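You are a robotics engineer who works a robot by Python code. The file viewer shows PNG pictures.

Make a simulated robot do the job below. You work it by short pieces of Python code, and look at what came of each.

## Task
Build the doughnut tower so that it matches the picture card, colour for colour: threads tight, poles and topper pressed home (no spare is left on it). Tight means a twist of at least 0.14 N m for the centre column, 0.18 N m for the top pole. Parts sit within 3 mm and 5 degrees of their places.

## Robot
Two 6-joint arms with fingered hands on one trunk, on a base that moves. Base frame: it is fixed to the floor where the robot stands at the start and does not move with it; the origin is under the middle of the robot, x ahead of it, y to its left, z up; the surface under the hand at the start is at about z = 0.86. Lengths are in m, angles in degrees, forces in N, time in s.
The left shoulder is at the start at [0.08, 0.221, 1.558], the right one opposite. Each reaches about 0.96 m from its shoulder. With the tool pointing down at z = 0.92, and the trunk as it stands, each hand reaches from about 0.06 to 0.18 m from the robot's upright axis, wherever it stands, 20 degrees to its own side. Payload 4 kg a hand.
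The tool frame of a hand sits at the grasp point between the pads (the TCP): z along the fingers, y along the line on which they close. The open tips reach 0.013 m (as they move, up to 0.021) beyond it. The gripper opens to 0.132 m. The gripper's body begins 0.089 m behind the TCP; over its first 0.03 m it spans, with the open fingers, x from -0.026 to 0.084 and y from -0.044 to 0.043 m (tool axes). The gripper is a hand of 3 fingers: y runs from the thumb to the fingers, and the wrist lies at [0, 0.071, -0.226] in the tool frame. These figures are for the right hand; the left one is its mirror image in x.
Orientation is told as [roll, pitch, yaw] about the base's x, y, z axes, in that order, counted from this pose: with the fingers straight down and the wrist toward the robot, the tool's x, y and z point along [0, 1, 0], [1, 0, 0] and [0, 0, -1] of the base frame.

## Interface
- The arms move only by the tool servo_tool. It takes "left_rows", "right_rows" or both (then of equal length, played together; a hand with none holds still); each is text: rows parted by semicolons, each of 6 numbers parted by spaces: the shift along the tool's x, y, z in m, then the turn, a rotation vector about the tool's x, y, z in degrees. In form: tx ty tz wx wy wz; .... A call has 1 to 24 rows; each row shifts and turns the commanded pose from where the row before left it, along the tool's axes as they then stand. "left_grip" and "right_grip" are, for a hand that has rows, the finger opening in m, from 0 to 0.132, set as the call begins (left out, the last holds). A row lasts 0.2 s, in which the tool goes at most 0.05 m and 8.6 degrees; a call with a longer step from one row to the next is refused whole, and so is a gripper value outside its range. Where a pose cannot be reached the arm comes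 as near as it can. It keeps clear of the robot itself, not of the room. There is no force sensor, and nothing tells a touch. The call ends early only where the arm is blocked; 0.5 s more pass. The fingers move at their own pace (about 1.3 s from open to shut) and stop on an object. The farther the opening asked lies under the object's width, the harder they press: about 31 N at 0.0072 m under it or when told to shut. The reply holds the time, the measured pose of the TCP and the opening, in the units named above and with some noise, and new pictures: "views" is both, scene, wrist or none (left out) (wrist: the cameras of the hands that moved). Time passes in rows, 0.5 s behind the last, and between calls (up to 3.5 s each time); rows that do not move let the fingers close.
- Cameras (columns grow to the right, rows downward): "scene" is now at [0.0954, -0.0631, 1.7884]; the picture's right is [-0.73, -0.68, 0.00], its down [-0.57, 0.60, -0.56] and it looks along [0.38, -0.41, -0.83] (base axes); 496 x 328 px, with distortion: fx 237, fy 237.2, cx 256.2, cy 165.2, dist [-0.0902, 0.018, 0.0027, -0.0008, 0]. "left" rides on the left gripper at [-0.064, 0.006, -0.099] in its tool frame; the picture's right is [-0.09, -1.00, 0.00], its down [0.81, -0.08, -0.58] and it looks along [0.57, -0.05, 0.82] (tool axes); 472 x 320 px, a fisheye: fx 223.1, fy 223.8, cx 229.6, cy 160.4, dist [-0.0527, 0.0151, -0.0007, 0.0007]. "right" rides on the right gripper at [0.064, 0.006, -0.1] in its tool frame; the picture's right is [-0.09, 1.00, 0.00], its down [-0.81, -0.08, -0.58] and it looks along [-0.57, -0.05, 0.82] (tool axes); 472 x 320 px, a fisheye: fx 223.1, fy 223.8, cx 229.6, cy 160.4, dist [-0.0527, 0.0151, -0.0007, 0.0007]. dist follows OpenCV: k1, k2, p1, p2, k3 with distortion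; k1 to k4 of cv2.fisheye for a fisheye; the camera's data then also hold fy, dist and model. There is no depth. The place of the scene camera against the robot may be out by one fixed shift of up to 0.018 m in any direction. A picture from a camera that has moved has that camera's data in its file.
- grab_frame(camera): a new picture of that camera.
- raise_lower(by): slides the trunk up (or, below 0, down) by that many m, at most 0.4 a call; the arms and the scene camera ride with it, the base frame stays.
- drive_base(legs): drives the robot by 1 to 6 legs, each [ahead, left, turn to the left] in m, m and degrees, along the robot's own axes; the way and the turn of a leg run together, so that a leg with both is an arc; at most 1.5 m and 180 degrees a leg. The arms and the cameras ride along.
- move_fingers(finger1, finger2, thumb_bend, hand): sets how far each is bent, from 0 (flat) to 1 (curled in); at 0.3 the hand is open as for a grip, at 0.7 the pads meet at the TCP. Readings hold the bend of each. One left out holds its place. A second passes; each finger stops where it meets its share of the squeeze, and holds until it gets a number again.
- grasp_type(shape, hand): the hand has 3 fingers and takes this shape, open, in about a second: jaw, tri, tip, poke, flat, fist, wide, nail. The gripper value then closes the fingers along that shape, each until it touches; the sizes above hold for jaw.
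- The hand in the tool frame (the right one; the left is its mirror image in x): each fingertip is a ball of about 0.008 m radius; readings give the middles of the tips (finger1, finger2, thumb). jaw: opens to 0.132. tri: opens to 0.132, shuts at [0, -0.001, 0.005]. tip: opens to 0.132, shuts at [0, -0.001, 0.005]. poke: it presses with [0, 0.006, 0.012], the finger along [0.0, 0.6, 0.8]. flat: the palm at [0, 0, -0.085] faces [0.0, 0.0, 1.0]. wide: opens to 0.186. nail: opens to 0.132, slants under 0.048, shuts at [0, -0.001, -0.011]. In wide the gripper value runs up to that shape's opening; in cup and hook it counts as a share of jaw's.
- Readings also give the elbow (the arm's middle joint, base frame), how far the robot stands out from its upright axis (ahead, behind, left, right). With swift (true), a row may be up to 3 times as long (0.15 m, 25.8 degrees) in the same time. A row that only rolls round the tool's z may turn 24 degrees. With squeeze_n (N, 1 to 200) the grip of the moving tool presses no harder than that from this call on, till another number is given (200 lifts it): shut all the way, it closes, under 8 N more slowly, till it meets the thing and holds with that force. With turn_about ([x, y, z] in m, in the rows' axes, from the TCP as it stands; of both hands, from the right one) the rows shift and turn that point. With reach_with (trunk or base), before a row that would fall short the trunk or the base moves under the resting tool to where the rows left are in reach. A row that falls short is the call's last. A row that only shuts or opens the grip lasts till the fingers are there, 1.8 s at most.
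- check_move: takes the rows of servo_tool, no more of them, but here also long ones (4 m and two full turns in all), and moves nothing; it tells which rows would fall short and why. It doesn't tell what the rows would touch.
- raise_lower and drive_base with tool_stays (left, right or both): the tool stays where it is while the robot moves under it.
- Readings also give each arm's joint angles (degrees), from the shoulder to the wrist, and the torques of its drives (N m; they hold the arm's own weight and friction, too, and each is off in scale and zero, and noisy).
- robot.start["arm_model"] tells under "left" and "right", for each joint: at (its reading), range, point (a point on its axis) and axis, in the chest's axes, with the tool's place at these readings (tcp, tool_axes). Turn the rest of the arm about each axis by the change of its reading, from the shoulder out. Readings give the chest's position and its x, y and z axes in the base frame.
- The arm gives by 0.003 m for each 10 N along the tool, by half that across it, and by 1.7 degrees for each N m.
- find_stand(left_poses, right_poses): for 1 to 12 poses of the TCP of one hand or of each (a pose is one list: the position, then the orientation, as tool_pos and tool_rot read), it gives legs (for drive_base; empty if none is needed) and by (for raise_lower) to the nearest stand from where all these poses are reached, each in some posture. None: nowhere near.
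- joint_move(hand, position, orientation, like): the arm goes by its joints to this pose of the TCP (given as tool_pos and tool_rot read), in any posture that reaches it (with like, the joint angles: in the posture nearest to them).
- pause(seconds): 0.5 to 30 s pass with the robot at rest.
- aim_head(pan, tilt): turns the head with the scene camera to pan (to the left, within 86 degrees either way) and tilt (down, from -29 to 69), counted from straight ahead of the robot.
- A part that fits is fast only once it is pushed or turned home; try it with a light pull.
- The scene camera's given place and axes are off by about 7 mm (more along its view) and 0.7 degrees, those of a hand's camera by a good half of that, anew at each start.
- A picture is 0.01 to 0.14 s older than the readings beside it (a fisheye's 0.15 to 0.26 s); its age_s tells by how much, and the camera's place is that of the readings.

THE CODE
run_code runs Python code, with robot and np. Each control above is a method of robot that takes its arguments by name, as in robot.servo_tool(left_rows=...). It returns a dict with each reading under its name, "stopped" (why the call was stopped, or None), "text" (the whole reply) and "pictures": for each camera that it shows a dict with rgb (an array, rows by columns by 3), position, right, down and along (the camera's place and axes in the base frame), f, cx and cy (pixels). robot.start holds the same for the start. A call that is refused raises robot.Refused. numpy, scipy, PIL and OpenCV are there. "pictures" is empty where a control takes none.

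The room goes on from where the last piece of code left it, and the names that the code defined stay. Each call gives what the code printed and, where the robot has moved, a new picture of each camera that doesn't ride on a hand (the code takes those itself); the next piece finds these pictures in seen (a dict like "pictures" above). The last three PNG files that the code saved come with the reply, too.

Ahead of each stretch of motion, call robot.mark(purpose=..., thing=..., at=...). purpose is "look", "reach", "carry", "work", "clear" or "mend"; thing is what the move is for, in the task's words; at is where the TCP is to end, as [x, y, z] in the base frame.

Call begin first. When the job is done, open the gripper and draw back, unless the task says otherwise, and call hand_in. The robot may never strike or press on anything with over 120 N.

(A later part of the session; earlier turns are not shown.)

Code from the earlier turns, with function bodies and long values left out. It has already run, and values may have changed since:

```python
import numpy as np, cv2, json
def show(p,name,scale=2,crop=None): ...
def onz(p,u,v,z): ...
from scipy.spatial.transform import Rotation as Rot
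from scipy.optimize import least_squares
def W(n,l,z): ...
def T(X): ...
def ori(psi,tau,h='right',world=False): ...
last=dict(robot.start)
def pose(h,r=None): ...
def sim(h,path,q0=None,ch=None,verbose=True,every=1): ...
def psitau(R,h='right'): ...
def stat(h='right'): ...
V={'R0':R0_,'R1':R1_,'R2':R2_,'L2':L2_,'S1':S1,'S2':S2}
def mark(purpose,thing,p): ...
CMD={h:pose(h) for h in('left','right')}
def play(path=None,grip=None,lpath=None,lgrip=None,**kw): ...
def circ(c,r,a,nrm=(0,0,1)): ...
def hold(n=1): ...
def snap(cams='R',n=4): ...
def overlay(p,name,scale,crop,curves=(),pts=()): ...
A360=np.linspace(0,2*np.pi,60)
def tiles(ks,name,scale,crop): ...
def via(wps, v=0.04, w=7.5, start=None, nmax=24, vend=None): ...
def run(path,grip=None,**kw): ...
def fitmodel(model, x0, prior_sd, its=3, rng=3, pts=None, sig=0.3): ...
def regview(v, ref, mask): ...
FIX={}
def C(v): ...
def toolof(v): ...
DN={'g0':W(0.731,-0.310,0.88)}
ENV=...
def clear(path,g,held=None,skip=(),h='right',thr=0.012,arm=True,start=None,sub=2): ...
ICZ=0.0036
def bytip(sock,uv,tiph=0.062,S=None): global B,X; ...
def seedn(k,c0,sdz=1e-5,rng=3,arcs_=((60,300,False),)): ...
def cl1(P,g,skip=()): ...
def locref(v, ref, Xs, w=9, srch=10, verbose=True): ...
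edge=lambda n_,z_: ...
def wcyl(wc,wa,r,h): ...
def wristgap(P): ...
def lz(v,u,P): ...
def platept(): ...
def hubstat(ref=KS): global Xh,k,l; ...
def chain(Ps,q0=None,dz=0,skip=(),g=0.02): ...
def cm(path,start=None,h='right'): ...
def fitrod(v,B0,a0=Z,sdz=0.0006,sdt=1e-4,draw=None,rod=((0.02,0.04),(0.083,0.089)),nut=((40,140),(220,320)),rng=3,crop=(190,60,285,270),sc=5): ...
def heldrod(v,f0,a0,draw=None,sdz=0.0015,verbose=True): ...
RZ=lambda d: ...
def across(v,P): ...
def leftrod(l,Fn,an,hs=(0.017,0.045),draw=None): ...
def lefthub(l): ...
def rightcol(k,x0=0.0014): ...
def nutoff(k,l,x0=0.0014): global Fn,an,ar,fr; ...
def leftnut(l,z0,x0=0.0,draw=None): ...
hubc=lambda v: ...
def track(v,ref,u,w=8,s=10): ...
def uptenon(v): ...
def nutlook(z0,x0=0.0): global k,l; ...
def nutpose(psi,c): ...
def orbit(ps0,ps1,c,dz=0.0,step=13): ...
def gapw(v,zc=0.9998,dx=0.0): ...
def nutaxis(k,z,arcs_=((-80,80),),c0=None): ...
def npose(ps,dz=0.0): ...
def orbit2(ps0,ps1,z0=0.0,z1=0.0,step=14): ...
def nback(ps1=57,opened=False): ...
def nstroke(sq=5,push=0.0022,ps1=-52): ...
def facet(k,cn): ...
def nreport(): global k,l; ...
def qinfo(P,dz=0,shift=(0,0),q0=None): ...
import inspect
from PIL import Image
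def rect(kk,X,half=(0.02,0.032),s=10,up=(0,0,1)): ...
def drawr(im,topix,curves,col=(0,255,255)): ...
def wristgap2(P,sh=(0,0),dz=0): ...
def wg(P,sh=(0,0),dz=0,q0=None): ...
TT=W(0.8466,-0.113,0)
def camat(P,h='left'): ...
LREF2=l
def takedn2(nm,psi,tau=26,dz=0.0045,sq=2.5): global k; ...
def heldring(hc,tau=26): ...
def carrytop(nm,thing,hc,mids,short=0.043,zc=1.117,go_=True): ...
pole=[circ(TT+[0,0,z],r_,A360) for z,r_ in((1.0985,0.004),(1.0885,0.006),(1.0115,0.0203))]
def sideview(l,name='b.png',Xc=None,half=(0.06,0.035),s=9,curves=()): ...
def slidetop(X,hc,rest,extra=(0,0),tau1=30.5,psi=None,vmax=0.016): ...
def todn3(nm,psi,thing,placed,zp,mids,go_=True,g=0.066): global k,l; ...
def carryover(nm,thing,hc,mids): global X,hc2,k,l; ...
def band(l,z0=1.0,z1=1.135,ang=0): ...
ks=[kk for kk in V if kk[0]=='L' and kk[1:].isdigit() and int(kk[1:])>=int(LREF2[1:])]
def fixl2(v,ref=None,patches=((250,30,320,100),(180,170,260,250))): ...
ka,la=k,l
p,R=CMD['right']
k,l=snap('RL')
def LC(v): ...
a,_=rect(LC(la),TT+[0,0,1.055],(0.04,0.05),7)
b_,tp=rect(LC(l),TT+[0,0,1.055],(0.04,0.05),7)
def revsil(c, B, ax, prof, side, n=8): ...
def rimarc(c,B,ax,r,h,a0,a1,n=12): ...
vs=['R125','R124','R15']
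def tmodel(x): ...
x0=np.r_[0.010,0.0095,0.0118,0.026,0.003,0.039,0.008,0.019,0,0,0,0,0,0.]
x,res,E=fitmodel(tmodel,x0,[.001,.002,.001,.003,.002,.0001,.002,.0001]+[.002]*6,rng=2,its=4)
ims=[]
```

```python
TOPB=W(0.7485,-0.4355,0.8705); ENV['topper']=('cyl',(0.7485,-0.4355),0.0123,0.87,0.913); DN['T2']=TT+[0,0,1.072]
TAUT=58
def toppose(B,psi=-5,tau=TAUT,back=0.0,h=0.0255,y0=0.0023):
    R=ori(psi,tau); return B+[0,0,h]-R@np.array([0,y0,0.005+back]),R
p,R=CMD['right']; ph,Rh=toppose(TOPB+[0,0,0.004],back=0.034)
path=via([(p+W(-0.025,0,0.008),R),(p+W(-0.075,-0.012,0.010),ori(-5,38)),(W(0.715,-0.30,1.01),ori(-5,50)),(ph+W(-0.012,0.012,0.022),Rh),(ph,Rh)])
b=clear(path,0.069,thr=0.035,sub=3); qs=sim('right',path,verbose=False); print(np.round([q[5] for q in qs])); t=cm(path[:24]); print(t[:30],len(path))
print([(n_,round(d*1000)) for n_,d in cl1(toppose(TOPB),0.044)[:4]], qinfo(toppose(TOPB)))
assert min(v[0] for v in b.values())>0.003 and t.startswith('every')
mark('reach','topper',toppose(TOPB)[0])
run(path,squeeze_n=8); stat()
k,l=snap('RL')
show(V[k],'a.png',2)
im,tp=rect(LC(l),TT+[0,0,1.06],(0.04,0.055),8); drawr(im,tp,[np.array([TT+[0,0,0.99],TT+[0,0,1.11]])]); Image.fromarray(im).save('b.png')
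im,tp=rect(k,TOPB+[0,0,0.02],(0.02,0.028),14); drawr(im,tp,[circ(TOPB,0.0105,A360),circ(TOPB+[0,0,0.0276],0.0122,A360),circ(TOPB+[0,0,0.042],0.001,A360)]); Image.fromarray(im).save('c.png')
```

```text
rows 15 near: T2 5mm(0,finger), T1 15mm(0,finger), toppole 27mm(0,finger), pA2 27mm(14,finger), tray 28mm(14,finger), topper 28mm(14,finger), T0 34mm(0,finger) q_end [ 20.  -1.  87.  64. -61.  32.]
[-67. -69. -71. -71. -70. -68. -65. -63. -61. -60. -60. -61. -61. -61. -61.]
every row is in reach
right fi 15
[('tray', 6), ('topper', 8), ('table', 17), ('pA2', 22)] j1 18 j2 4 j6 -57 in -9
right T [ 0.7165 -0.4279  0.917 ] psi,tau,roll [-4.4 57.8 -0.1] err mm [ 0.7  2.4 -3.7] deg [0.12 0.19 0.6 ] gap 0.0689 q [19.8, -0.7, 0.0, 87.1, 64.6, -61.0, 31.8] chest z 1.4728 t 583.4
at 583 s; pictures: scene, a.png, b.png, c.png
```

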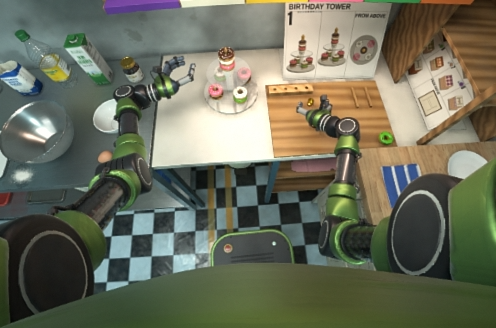

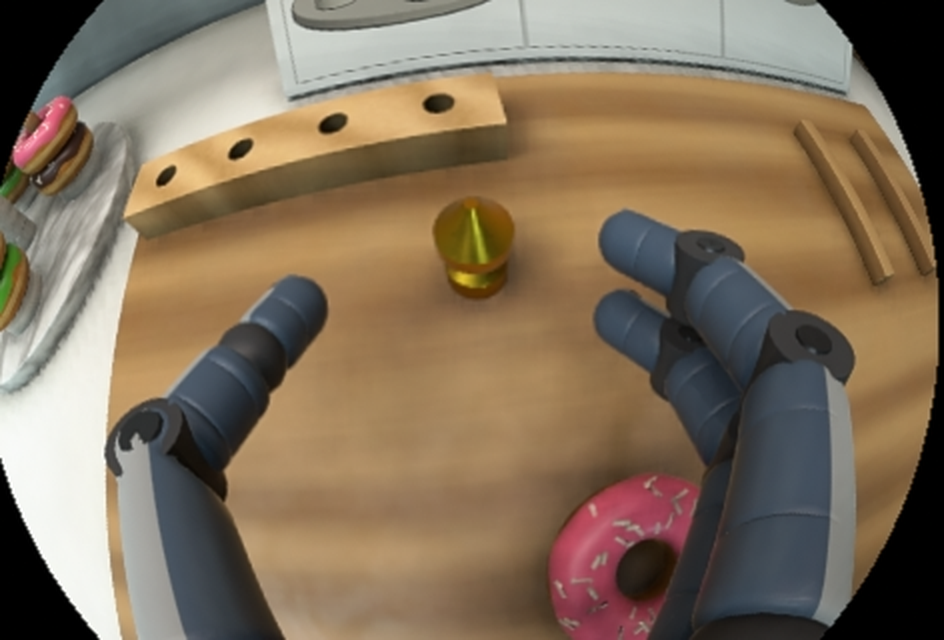

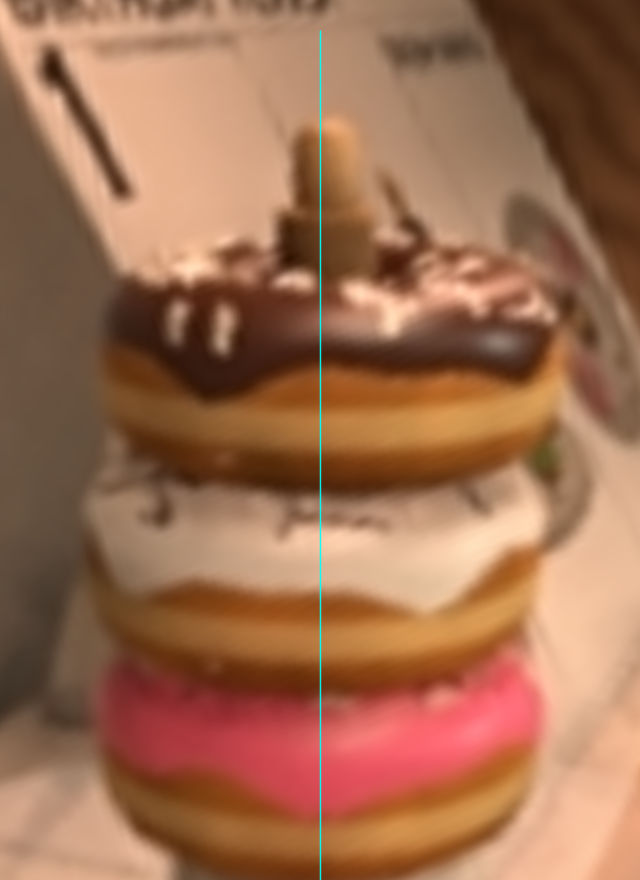

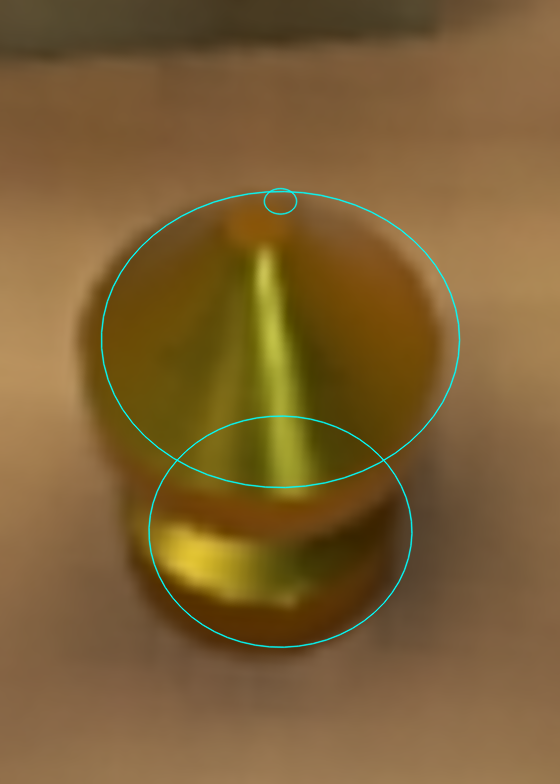

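```python
def topcurves(c,B,ax,s):
    rc,hc_,rb,hb,rt,ht=s
    return [rimarc(c,B,ax,rc,0,-60,60),rimarc(c,B,ax,rc,hc_,-45,45),rimarc(c,B,ax,rb,hb,80,140,8),rimarc(c,B,ax,rb,hb,-140,-80,8),rimarc(c,B,ax,rt,ht,-80,80,6)]
c=C(k); zt=0.8705+0.5*(toolof(k)[0][2]-pose('right')[0][2])
x,res,E=fitmodel(lambda x:[(c,X) for X in topcurves(c,np.r_[TOPB[:2],zt]+W(*x[:2],0),[0,0,1],x[2:])],[-0.0007,0.0015,0.0105,0.0105,0.0123,0.027,0.0022,0.0405],[.002,.002,.0002,.001,.0004,.001,.0005,.001],rng=2,its=4)
print((x*1000).round(1),res,zt); B=np.r_[TOPB[:2],zt]+W(*x[:2],0); TS=x[2:].copy()
im,tp=rect(k,B+[0,0,0.02],(0.02,0.028),14); drawr(im,tp,topcurves(c,B,[0,0,1],TS)); Image.fromarray(im).save('c.png')
off=toolof(k)[0]-CMD['right'][0]; offr=pose('right')[0]-CMD['right'][0]; print(T(off)*1000,T(offr)*1000,T(B))
pt,Rt=toolof(k); print('bulb in tool',(Rt.T@(B+[0,0,0.0255]-pt)*1000).round(1), psitau(Rt,'right'))
print(last['right_fingertips']); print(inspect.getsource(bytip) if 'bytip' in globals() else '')
```

```text
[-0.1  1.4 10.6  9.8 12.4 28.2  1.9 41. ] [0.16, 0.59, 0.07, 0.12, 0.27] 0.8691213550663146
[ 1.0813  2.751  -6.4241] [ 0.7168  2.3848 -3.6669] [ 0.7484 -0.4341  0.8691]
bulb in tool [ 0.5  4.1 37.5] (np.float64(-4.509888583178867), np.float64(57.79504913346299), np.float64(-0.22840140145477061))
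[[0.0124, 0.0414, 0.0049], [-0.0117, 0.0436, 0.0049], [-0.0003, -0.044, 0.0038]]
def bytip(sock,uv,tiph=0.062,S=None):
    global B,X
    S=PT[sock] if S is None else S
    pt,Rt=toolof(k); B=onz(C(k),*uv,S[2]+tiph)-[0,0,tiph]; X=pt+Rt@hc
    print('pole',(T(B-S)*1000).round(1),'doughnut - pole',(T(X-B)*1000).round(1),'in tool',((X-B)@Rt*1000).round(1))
at 583 s; pictures: c.png
```

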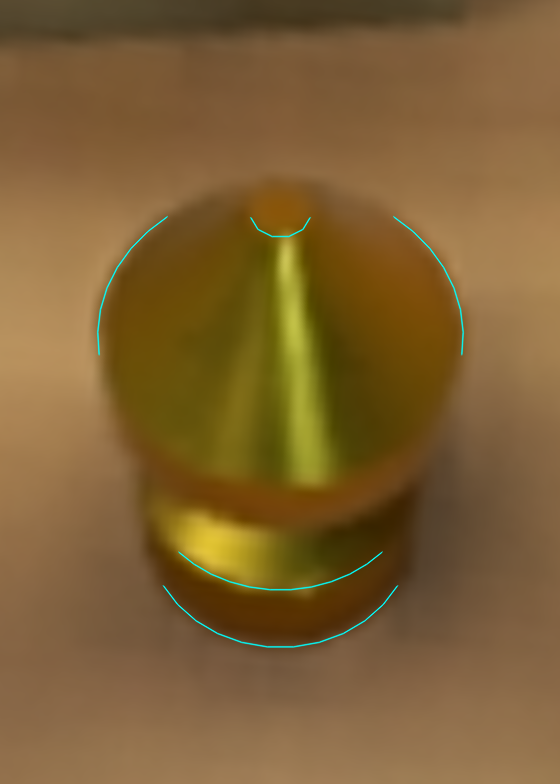

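```python
p,R=CMD['right']; d=Rt@np.array([0.0005,0.0018,0.0325]); pg=p+d
path=[(p+d*u,R) for u in(0.25,0.62,0.9,1)]
b=clear([(P[0]+offr,P[1]) for P in path],0.034,thr=0.02)
play(path,0.034,squeeze_n=8); stat(); print(last['right_fingertips'])
k=snap('R'); c=C(k); pt,Rt=toolof(k); zt=0.8705+0.5*(pt[2]-pose('right')[0][2])
x,res,E=fitmodel(lambda x:[(c,X) for X in topcurves(c,B+W(*x),[0,0,1],TS)],[0,0,zt-B[2]],[.003,.003,.0015],rng=4,its=5)
B=B+W(*x); print((x*1000).round(1),res,T(B),'bulb in tool',(Rt.T@(B+[0,0,0.0255]-pt)*1000).round(1))
overlay(c,'a.png',7,(170,80,310,200),topcurves(c,B,[0,0,1],TS)+[(pt+Rt@np.array(t))[None] for t in last['right_fingertips']])
```

```text
rows 4 near: topper 1mm(2,finger), tray 8mm(3,finger), table 18mm(3,finger) q_end [ 19.   5.  78.  66. -58.  28.]
right T [ 0.7441 -0.4329  0.8989] psi,tau,roll [-4.4 57.8 -0.1] err mm [ 0.8  1.4 -4.9] deg [0.12 0.19 0.6 ] gap 0.0339 q [19.1, 4.0, 0.0, 78.9, 66.4, -58.9, 28.4] chest z 1.4728 t 584.8
[[0.0122, 0.0244, 0.0046], [-0.0121, 0.025, 0.0042], [-0.0004, -0.025, 0.0039]]
[ 0.3 -1.   2. ] [0.21, 0.3, 0.19, 0.15, 0.15] [ 0.7487 -0.4351  0.8711] bulb in tool [0.5 2.4 5.6]
at 585 s; pictures: scene, a.png
```

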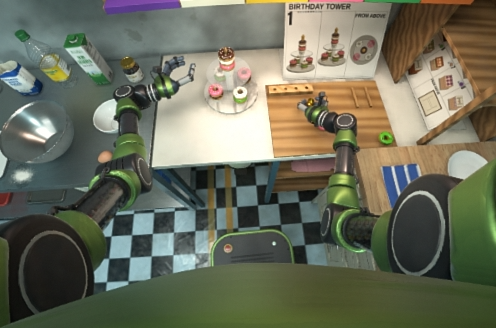

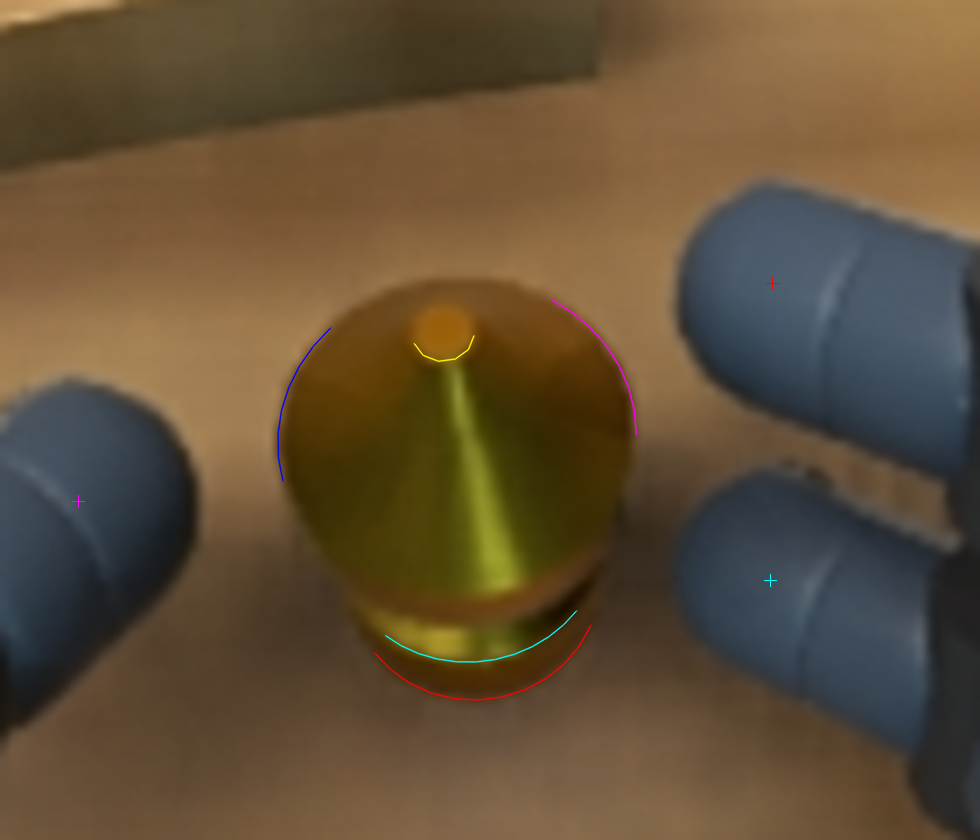

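```python
KT0=k; B0=B.copy()
play(hold(),0.0,squeeze_n=4); stat(); print(last['right_fingertips'],last['right_bend'])
k=snap('R')
def seetop(k,B,ax=(0,0,1),sd=(.003,.003,.0015,.06,.06),rng=3,extra=None):
    c=C(k); ax=np.array(ax,float)
    def geo(x):
        a=ax+W(x[3],x[4],0); a/=np.linalg.norm(a); return B+0.0255*ax+W(*x[:3])-0.0255*a,a
    x,res,E=fitmodel(lambda x:[(c,X) for X in topcurves(c,*geo(x),TS)],np.zeros(5),sd,rng=rng,its=5)
    Bn,a=geo(x); pt,Rt=toolof(k)
    print('base',T(Bn),'tilt',np.degrees(T(a)[:2]).round(1),res,'bulb in tool',(Rt.T@(Bn+0.0255*a-pt)*1000).round(1))
    return Bn,a
B,ax=seetop(k,B0)
overlay(C(k),'a.png',7,(170,80,310,200),topcurves(C(k),B,ax,TS))
```

```text
right T [ 0.7441 -0.4329  0.899 ] psi,tau,roll [-4.4 57.8 -0.1] err mm [ 0.8  1.4 -4.8] deg [0.12 0.19 0.6 ] gap 0.0189 q [19.1, 4.0, 0.0, 78.9, 66.4, -58.9, 28.4] chest z 1.4728 t 586.3
[[0.0117, 0.0188, 0.0045], [-0.0126, 0.0168, 0.0059], [-0.001, -0.0158, 0.0047]] [0.64, 0.65, 0.65]
base [ 0.7495 -0.4345  0.8703] tilt [-0.5 -2.3] [0.68, 0.42, 0.9, 0.31, 0.2] bulb in tool [0.1 2.8 6.7]
at 586 s; pictures: scene, a.png
```

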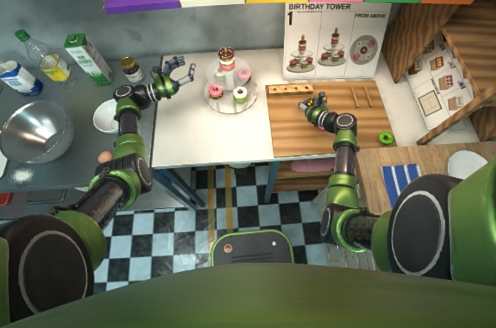

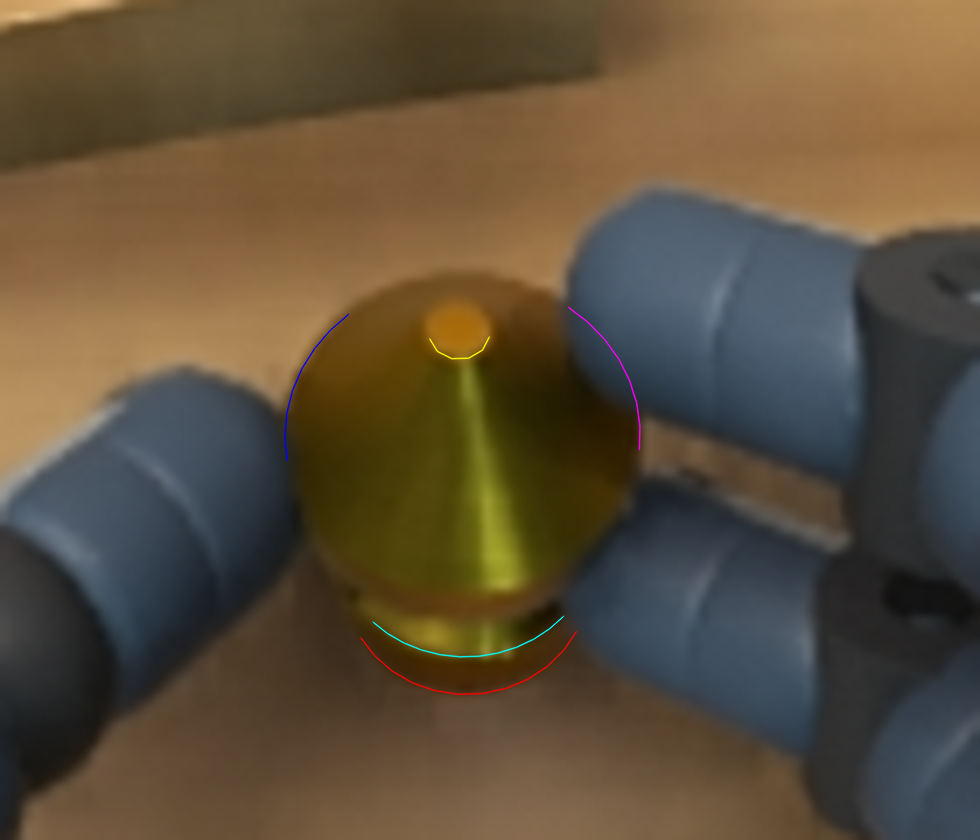

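```python
def topcurves2(c,B,ax,s):
    rc,hc_,rb,hb,rt,ht=s
    return [rimarc(c,B,ax,rc,0,-50,35),rimarc(c,B,ax,rc,hc_,-45,30),rimarc(c,B,ax,rb,hb,150,245,12),rimarc(c,B,ax,rb,hb,72,92,4),rimarc(c,B,ax,rt,ht,-80,80,6)]
tc0=topcurves; topcurves=topcurves2
B,ax=seetop(k,B,ax); pt,Rt=toolof(k); HB=Rt.T@(B-pt); HA=Rt.T@ax; KT1=k
p,R=CMD['right']; mark('carry','topper',TT+[0,0,1.0885]-R@HB)
play([(p+[0,0,z],R) for z in(0.005,0.015,0.028,0.036)]); stat(); print(last['right_fingertips'])
k=snap('R'); pt,Rt=toolof(k); B,ax=seetop(k,pt+Rt@HB,Rt@HA)
overlay(C(k),'a.png',7,(170,80,310,200),topcurves(C(k),B,ax,TS))
```

```text
base [ 0.7491 -0.4346  0.8716] tilt [-0.9 -2.1] [0.14, 0.39, 0.11, 0.2, 0.17] bulb in tool [0.9 2.8 5.6]
right T [ 0.7431 -0.4329  0.9359] psi,tau,roll [-4.4 57.7 -0.1] err mm [-0.2  1.3 -3.9] deg [0.12 0.29 0.6 ] gap 0.0181 q [19.2, 3.0, 0.0, 86.3, 63.1, -61.7, 35.0] chest z 1.4728 t 587.6
[[0.0117, 0.0188, 0.0045], [-0.0126, 0.0168, 0.0059], [0.0001, -0.0168, 0.0046]]
base [ 0.7477 -0.4333  0.9068] tilt [-1.4 -2.6] [0.1, 0.8, 0.22, 0.27, 0.25] bulb in tool [0.8 2.6 5.6]
at 588 s; pictures: scene, a.png
```

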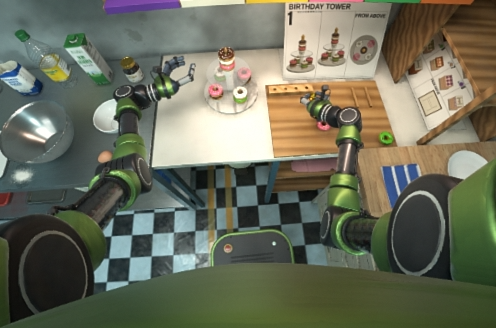

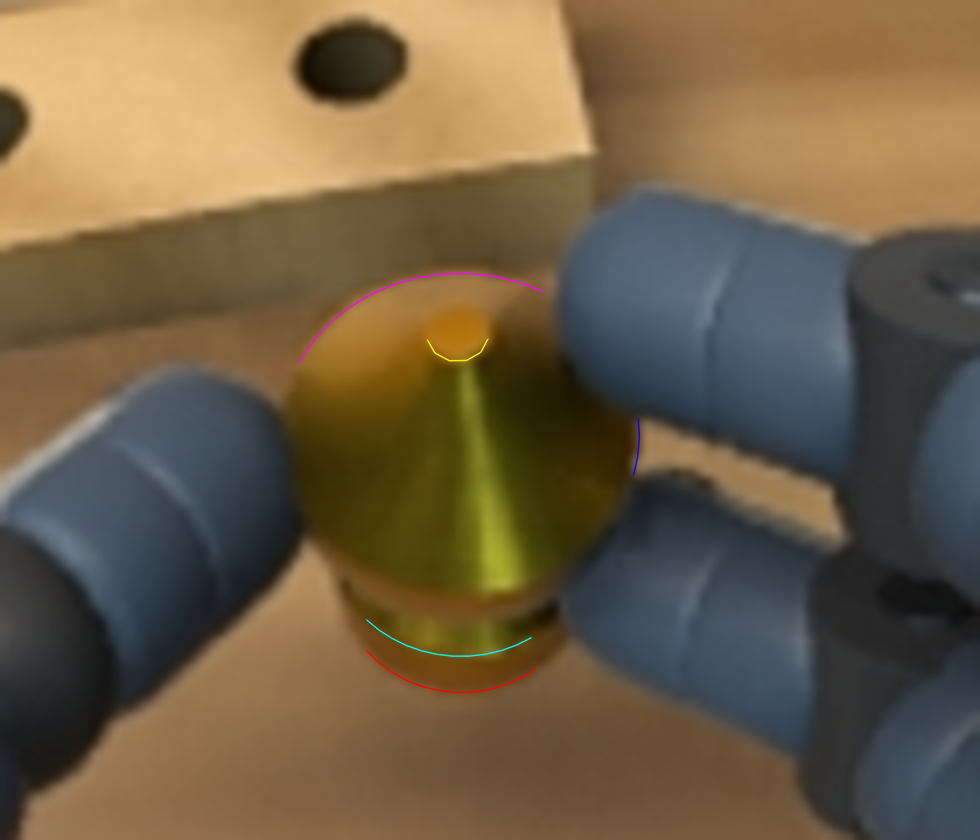

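```python
pt,Rt=toolof(k); HB=Rt.T@(B-pt); HA=Rt.T@ax; KT2=k; print(HB*1000,HA)
def uprightR(R,HA):
    a=R@HA; v=np.cross(a,[0,0,1.]); return Rot.from_rotvec(v/np.linalg.norm(v)*np.arcsin(np.linalg.norm(v))).as_matrix()@R
Rg=uprightR(ori(-5,TAUT),HA); print(np.round(psitau(Rg,'right'),1))
p,R=CMD['right']; ph=TT+W(-0.041,-0.0008,1.104+0.003)-Rg@HB
HT=np.array([np.r_[HB+HA*h,r_] for h,r_ in((0.005,0.0115),(0.026,0.0125),(0.037,0.005))])
path=via([(W(0.745,-0.33,1.04),ori(-5,58)),(ph+W(-0.035,-0.04,-0.003),Rg),(ph,Rg)])
ENV.pop('topper',None)
b=clear(path,0.02,held=HT,thr=0.04); qs=sim('right',path,verbose=False); print(np.round([q[5] for q in qs]),wg(path[-1])); t=cm(path); print(t[:30])
print([(n_,round(d*1000)) for n_,d in cl1((ph+W(0.041,0,0),Rg),0.02)[:4]])
assert min(v[0] for v in b.values())>0.004 and t.startswith('every')
run(path); stat(); print(last['right_fingertips'])
k,l=snap('RL',6); pt,Rt=toolof(k); B,ax=seetop(k,pt+Rt@HB,Rt@HA)
overlay(C(k),'a.png',6,(160,30,320,200),topcurves(C(k),B,ax,TS)+pole[:2])
im,tp=rect(LC(l),TT+W(-0.02,0,1.11),(0.05,0.04),10); drawr(im,tp,[circ(B+h*ax,r_,A360,ax) for r_,h in((TS[0],0),(TS[2],TS[3]),(TS[4],TS[5]))]+pole[:2]); Image.fromarray(im).save('b.png')
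```

```text
[-20.4345   1.4588  19.6901] [ 0.8333  0.0433 -0.5512]
[-5.  56.5  2.5]
rows 12 near: T2 24mm(11,held), toppole 26mm(11,held), shelf 32mm(11,camera) q_end [-24.  20.  98.  16. -57.  95.]
[-61. -60. -59. -59. -58. -58. -59. -60. -60. -60. -58. -57.]  143  j6 -56
every row is in reach
right fi
[('shelf', 7), ('toppole', 18), ('T2', 31), ('T1', 54)]
right T [ 0.8011 -0.1096  1.1323] psi,tau,roll [-4.5 56.5  2.2] err mm [ 0.4  1.1 -2.5] deg [ 0.28 -0.01  0.47] gap 0.0182 q [-24.0, 19.6, 0.0, 98.8, 16.6, -56.8, 94.9] chest z 1.4707 t 591.3
[[0.0117, 0.0188, 0.0045], [-0.0126, 0.0168, 0.0059], [0.0001, -0.0168, 0.0046]]
base [ 0.8063 -0.1132  1.1031] tilt [ 0.2 -1. ] [1.06, 0.37, 0.86, 1.01, 0.34] bulb in tool [1.2 2.6 5.4]
at 591 s; pictures: scene, a.png, b.png
```

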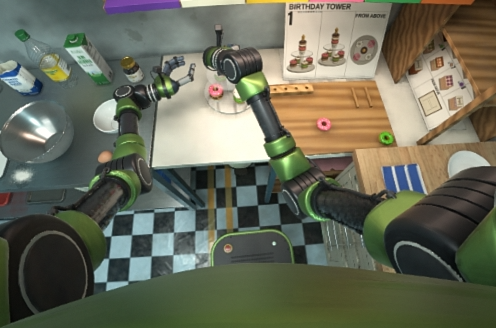

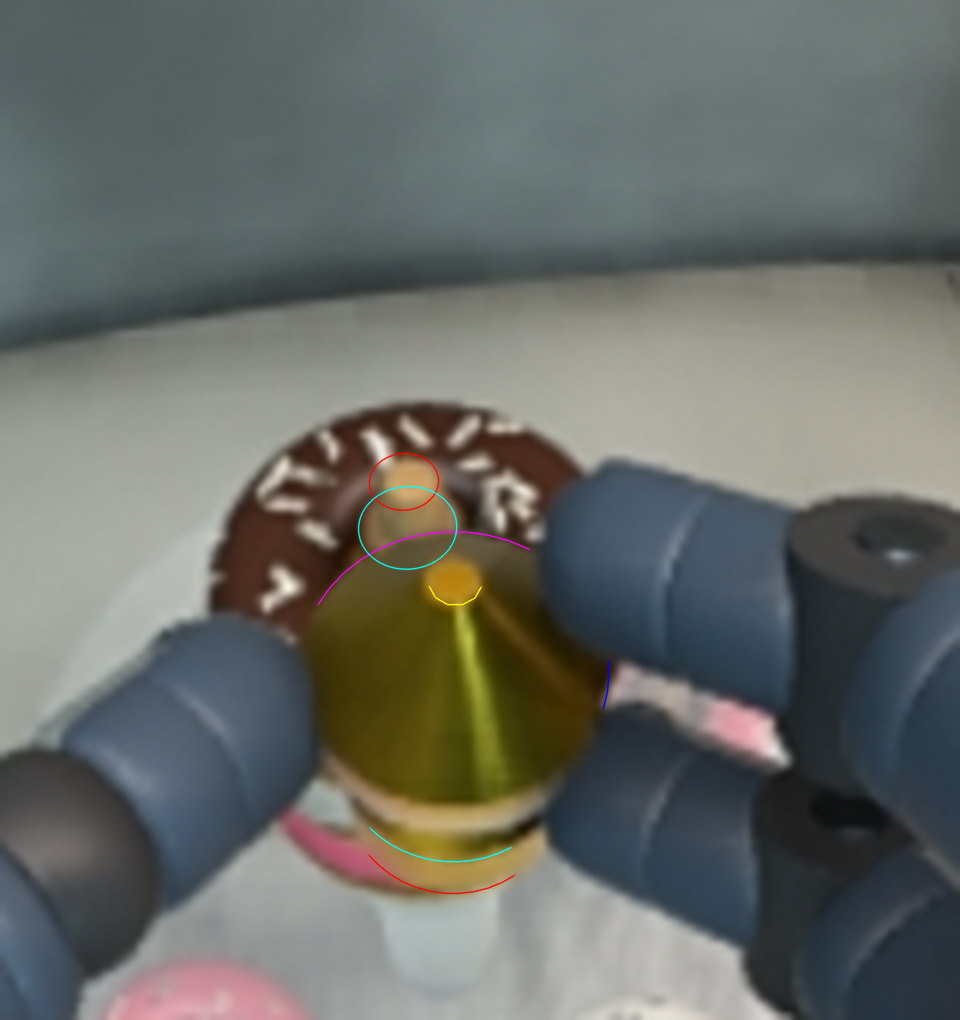

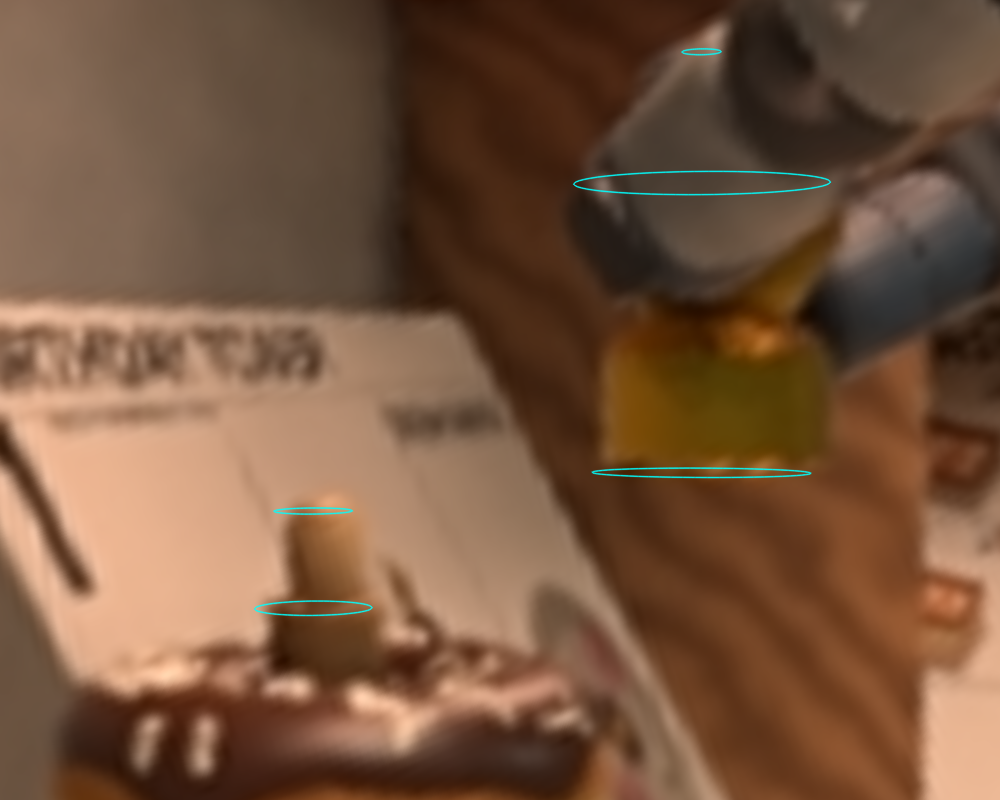

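```python
KA,LA=k,l; c=C(k); pt,Rt=toolof(k); Bh=pt+Rt@HB; ah=Rt@HA
print('by earlier in-hand pose',T(Bh),np.degrees(T(ah)[:2]).round(1))
zt=0.5*(Bh[2]+B[2])-0.0035
x,res,E=fitmodel(lambda x:[(c,circ(TT+W(x[0],x[1],zt),x[2],np.radians(np.arange(0,360,20))))],[0.0005,-0.0005,0.003],[.002,.002,.0005],rng=2,its=4)
TEN=TT+W(x[0],x[1],zt); print((x*1000).round(2),res,T(TEN))
x2,res,E=fitmodel(lambda x:[(c,revsil(c,TT+W(x[0],x[1],zt),[0,0,1],((0.006,-0.0135),(0.006,-0.0105)),sd,4)) for sd in(-1,1)],x[:2],[.0003,.002],rng=2,its=4); print('rod',x2*1000,res)
print('tenon - topper',(T(TEN-B)*1000).round(1),(T(TEN-Bh)*1000).round(1))
overlay(c,'a.png',12,(185,85,275,185),[circ(TEN,x[2],A360),circ(TEN-[0,0,0.0105],0.006,A360)]+topcurves(c,Bh,ah,TS)+[circ(Bh,TS[0],A360,ah)])
tiles([KT1,KT2,KA],'b.png',6,(200,105,275,190))
```

```text
by earlier in-hand pose [ 0.8064 -0.1135  1.1026] [-0.  -0.2]
[-0.64 -0.82  3.07] [0.51] [ 0.846  -0.1138  1.0994]
rod [-0.6021 -0.6347] [0.23, 0.54]
tenon - topper [39.7 -0.7 -3.7] [39.6 -0.4 -3.3]
at 591 s; pictures: a.png, b.png
```

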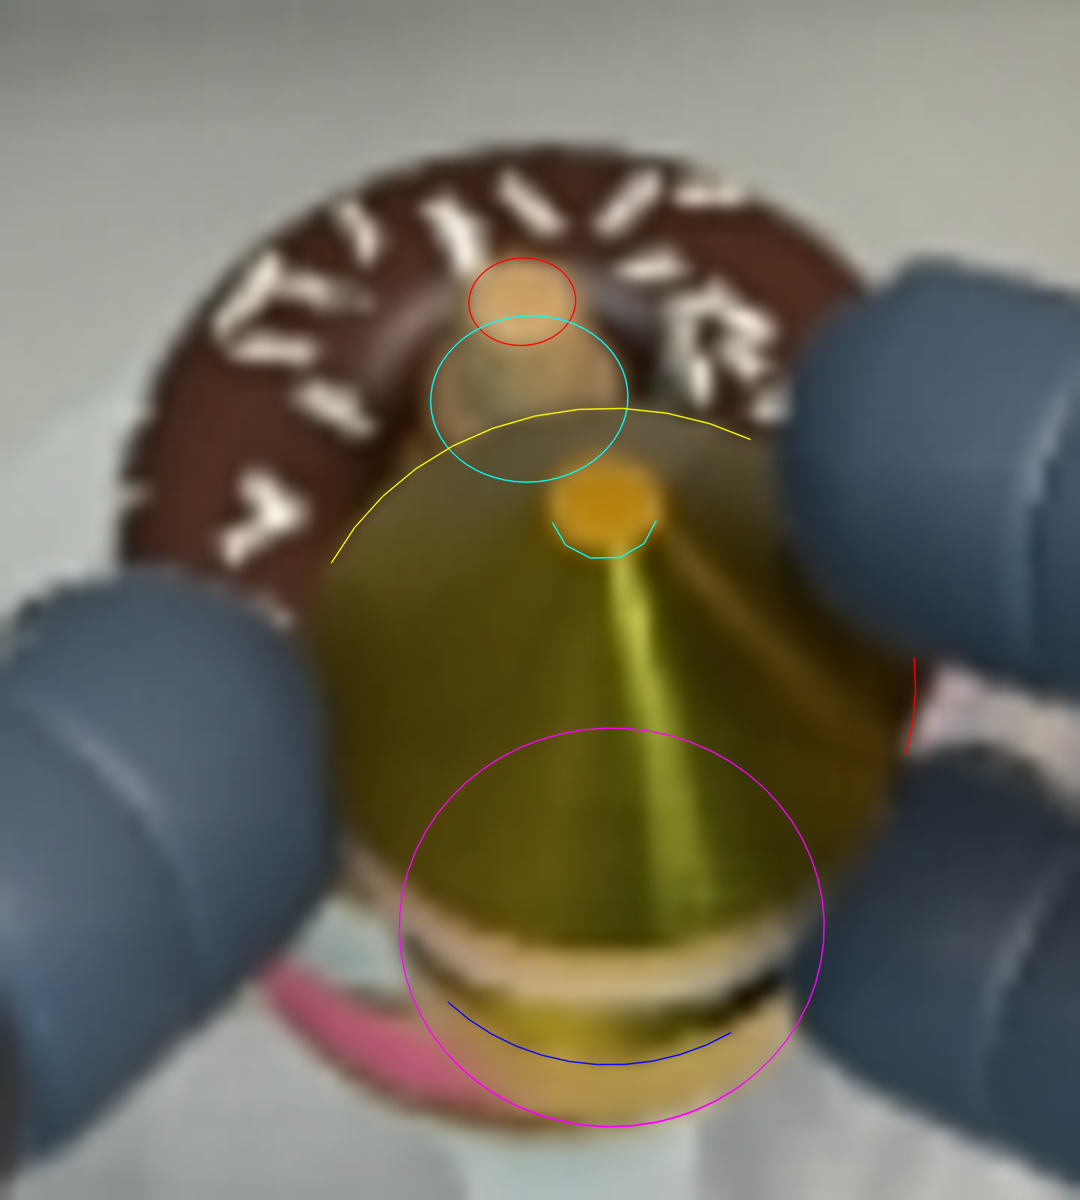

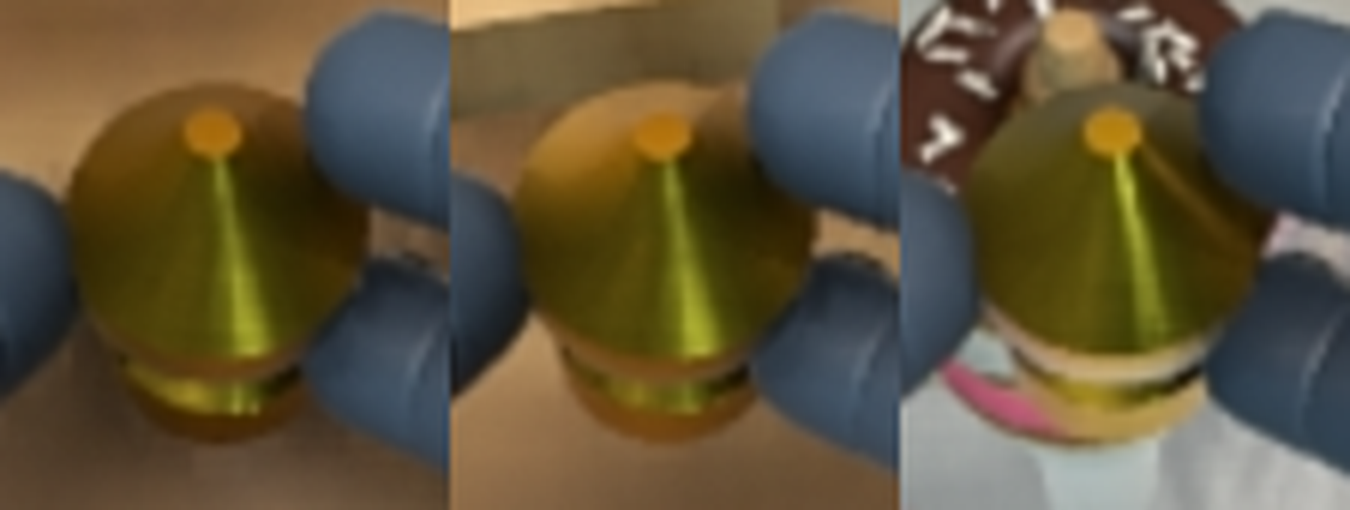

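```python
p,R=CMD['right']; d=W(0.0400,-0.0005,-0.0005)
play([(p+d*u,R) for u in(0.15,0.48,0.8,0.95,1)]); stat()
k,l=snap('RL',6)
SPR=[onz(C(KA),185+u/12,85+v/12,1.0835) for u,v in((275,300),(265,515),(450,235),(530,205),(640,225),(725,335),(335,405))]
def looktop(k,l,use=None):
    global Bh,ah
    c=C(k); pt,Rt=toolof(k); Bh=pt+Rt@HB; ah=Rt@HA
    overlay(c,'a.png',8,(175,95,295,215),[circ(TEN,0.004,A360),circ(Bh,0.004,A360,ah)]+topcurves(c,Bh,ah,TS)+[X[None] for X in SPR])
    im,tp=rect(LC(l),TT+W(0,0,1.10),(0.025,0.025),20); Image.fromarray(im).save('b.png')
    print('tenon - topper by readings',(T(TEN-Bh)*1000).round(1))
looktop(k,l)
```

```text
right T [ 0.8387 -0.1114  1.1302] psi,tau,roll [-4.5 56.5  2.2] err mm [-2.  -0.2 -4.1] deg [ 0.28 -0.01  0.47] gap 0.0182 q [-22.2, 24.5, 0.0, 91.1, 19.1, -54.6, 92.0] chest z 1.4707 t 592.8
tenon - topper by readings [ 2.   0.4 -3.2]
at 593 s; pictures: scene, a.png, b.png
```

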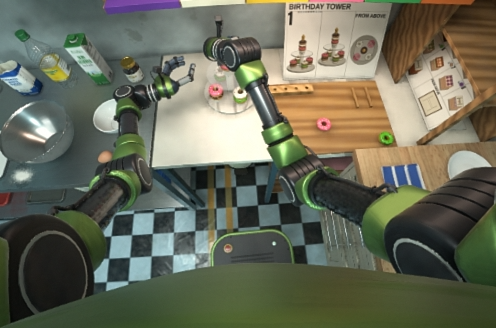

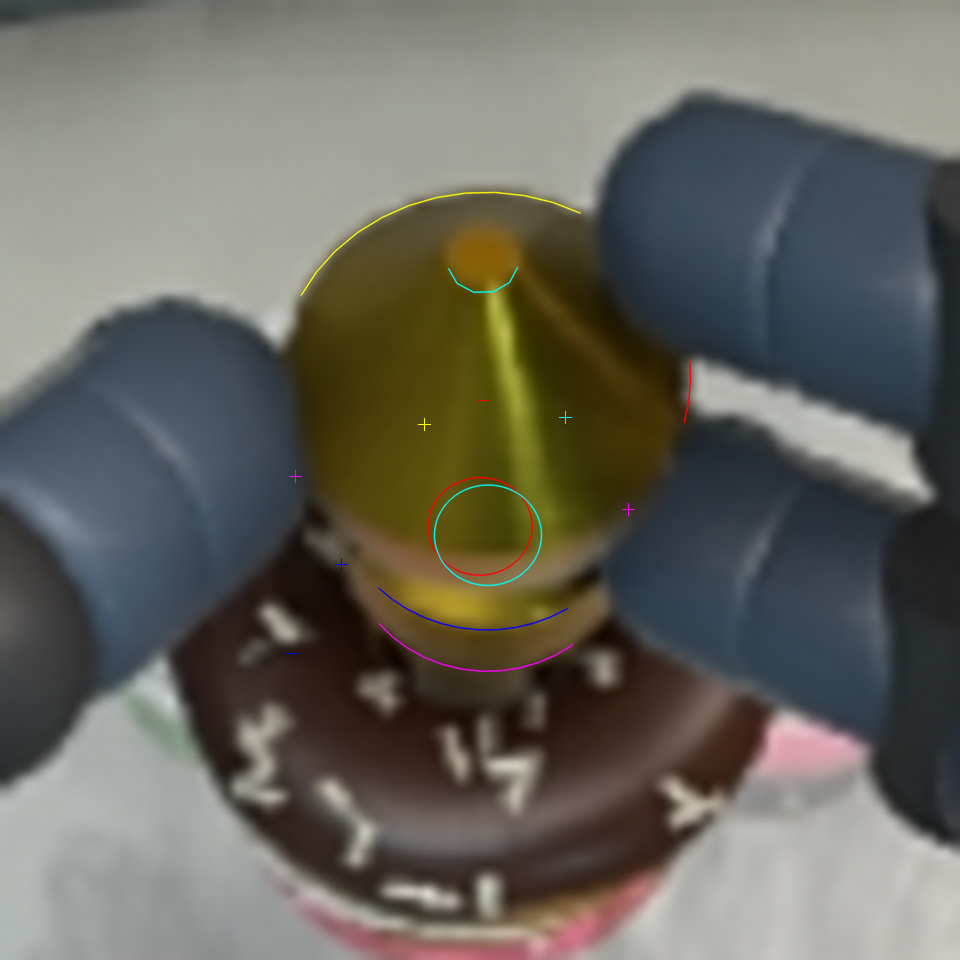

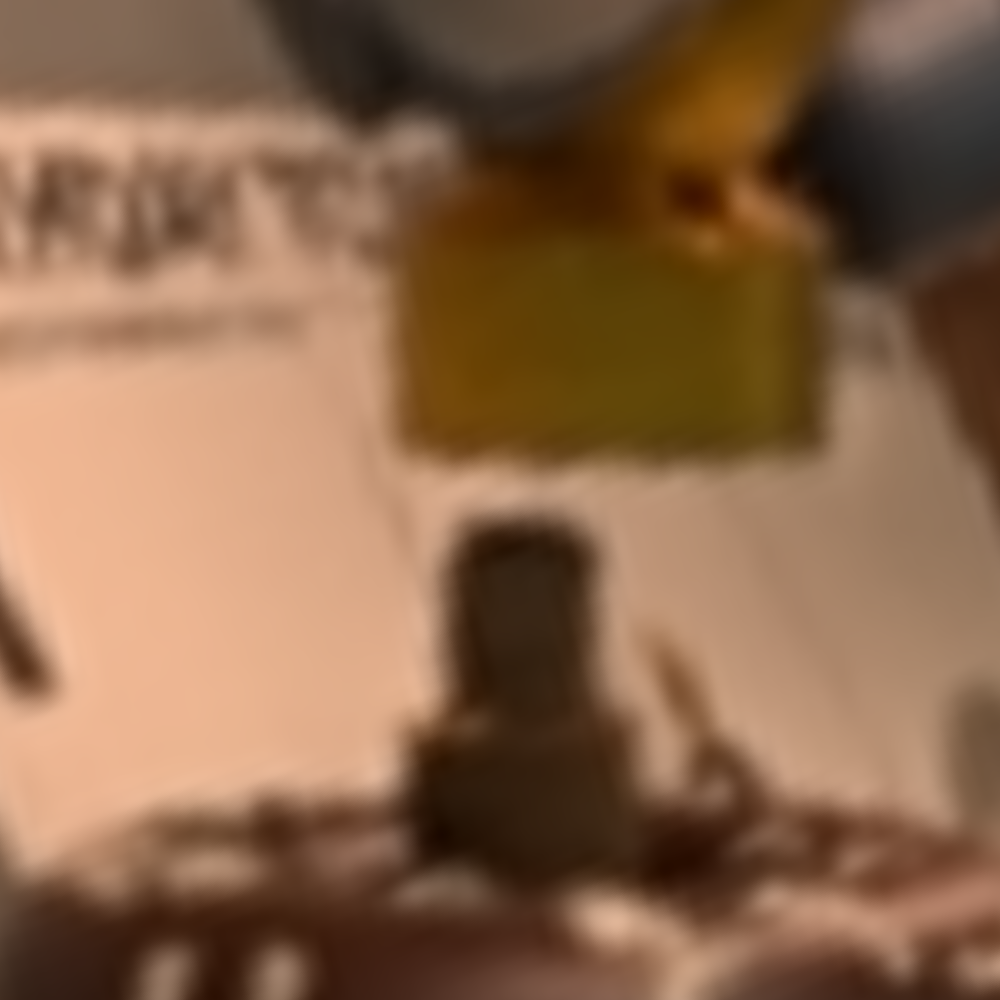

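```python
ks=[kk for kk in V if kk[0]=='R' and kk[1:].isdigit() and int(kk[1:])>=255]; print(ks)
KC=ks[2]; cC=C(KC); print(KC,T(toolof(KC)[0]))
x,res,E=fitmodel(lambda x:[(cC,circ(TT+W(x[0],x[1],TEN[2]-0.0105),0.006,np.radians(np.arange(100,320,15))))],[0,0],[.002,.002],rng=3,its=4); print(x*1000,res)
TENC=TT+W(x[0],x[1],TEN[2])
overlay(cC,'c.png',6,(160,70,310,210),[circ(TENC,0.003,A360),circ(TENC-[0,0,0.0105],0.006,A360)])
c=C(k); im=np.clip((np.asarray(c['rgb'],float)/255)**0.6*330,0,255); c2=dict(c); c2['rgb']=im
overlay(c2,'a.png',14,(205,150,270,205),[revsil(c,TEN,[0,0,1],((0.006,-0.024),(0.006,-0.0105)),sd,4) for sd in(-1,1)]+[circ(Bh,TS[0],A360,ah)])
```

```text
['R255', 'R256', 'R257', 'R258', 'R259', 'R260', 'R261', 'R262', 'R263']
R257 [ 0.8413 -0.1125  1.0756]
[ 0.2539 -0.0536] [0.16]
at 593 s; pictures: c.png, a.png
```

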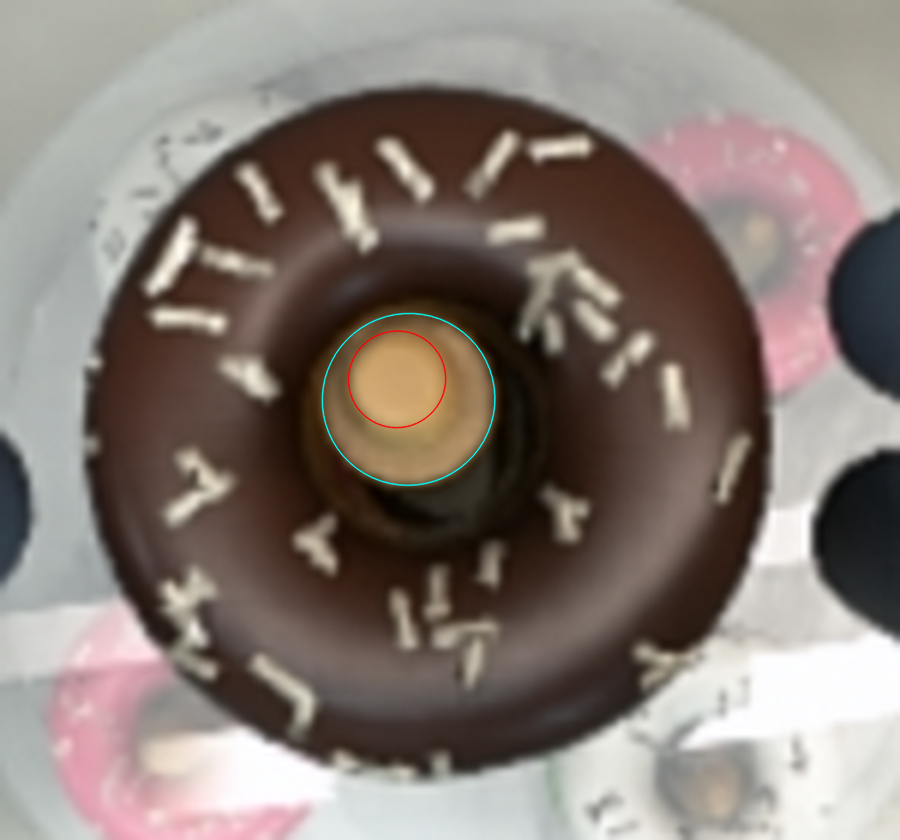

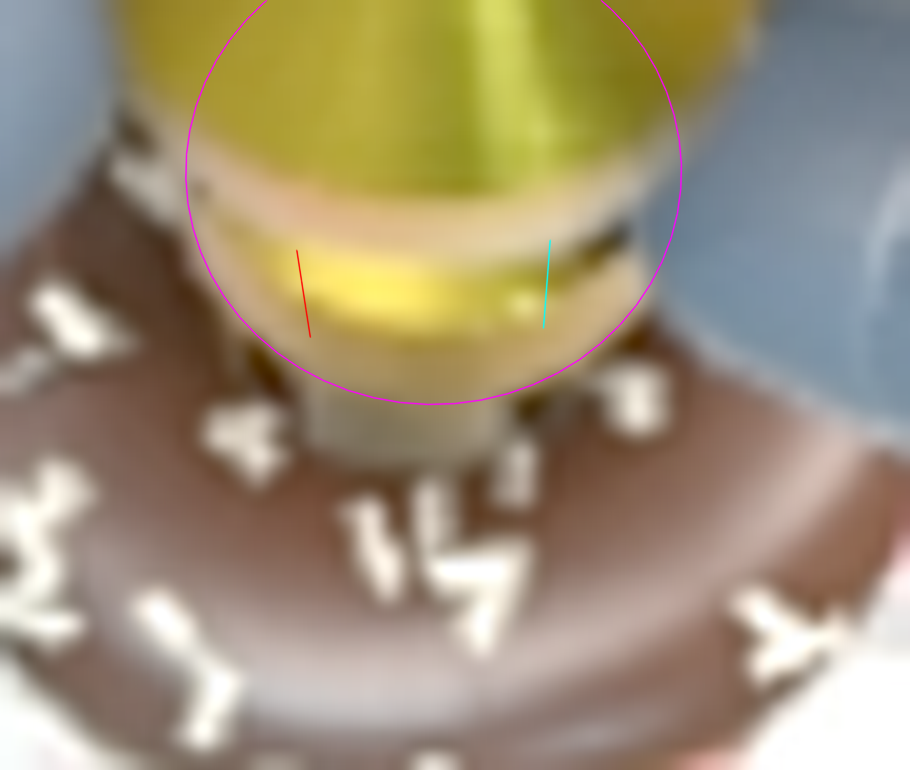

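```python
def ontorus(c,u,v,cen):
    X=onz(c,u,v,cen[2]+0.011)
    for _ in range(6):
        r=np.linalg.norm((X-cen)[:2]); X=onz(c,u,v,cen[2]+ICZ+np.sqrt(max(0.0100**2-(r-0.0185)**2,1e-6)))
    return X
cen,res=seedn(KC,TT+[0,0,1.0715],sdz=0.001); print(T(cen),res)
SPR=[ontorus(cC,160+u/6-0.5,70+v/6-0.5,cen) for u,v in((195,490),(190,610),(285,690),(318,540),(450,635),(565,515),(660,665))]
def lside(l,Xc=None):
    # edges of collar and rod in the side view, mm along the picture's right
    im,tp=rect(LC(l),TT+W(0,0,1.10),(0.025,0.025),20); return im
def meastop(k,l):
    global Bh,ah
    locref(k,KC,SPR,w=5,srch=5); c=C(k); pt,Rt=toolof(k); Bh=pt+Rt@HB; ah=Rt@HA
    print('tenon - topper by sprinkles',(T(TENC-Bh)*1000).round(1))
    c2=dict(c); c2['rgb']=np.clip((np.asarray(c['rgb'],float)/255)**0.6*330,0,255)
    overlay(c2,'a.png',10,(190,115,285,215),[revsil(c,TENC,[0,0,1],((0.006,-0.04),(0.006,-0.0105)),sd,4) for sd in(-1,1)]+[circ(Bh,TS[0],A360,ah)]+topcurves(c,Bh,ah,TS)[2:]+[X[None] for X in SPR])
    Image.fromarray(lside(l)).save('b.png')
meastop(k,l)
```

```text
[ 0.8449 -0.1076  1.0441] [1.11]
R263 view corr mm [-4.4 -3.4 -1.2] [-0.03  0.03 -0.  ] scores [0.6, 0.42, 0.24, 0.67, 0.51, 0.31, 0.79] res [0. 0.]
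tenon - topper by sprinkles [ 7.3  4.6 -2. ]
at 593 s; pictures: a.png, b.png
```

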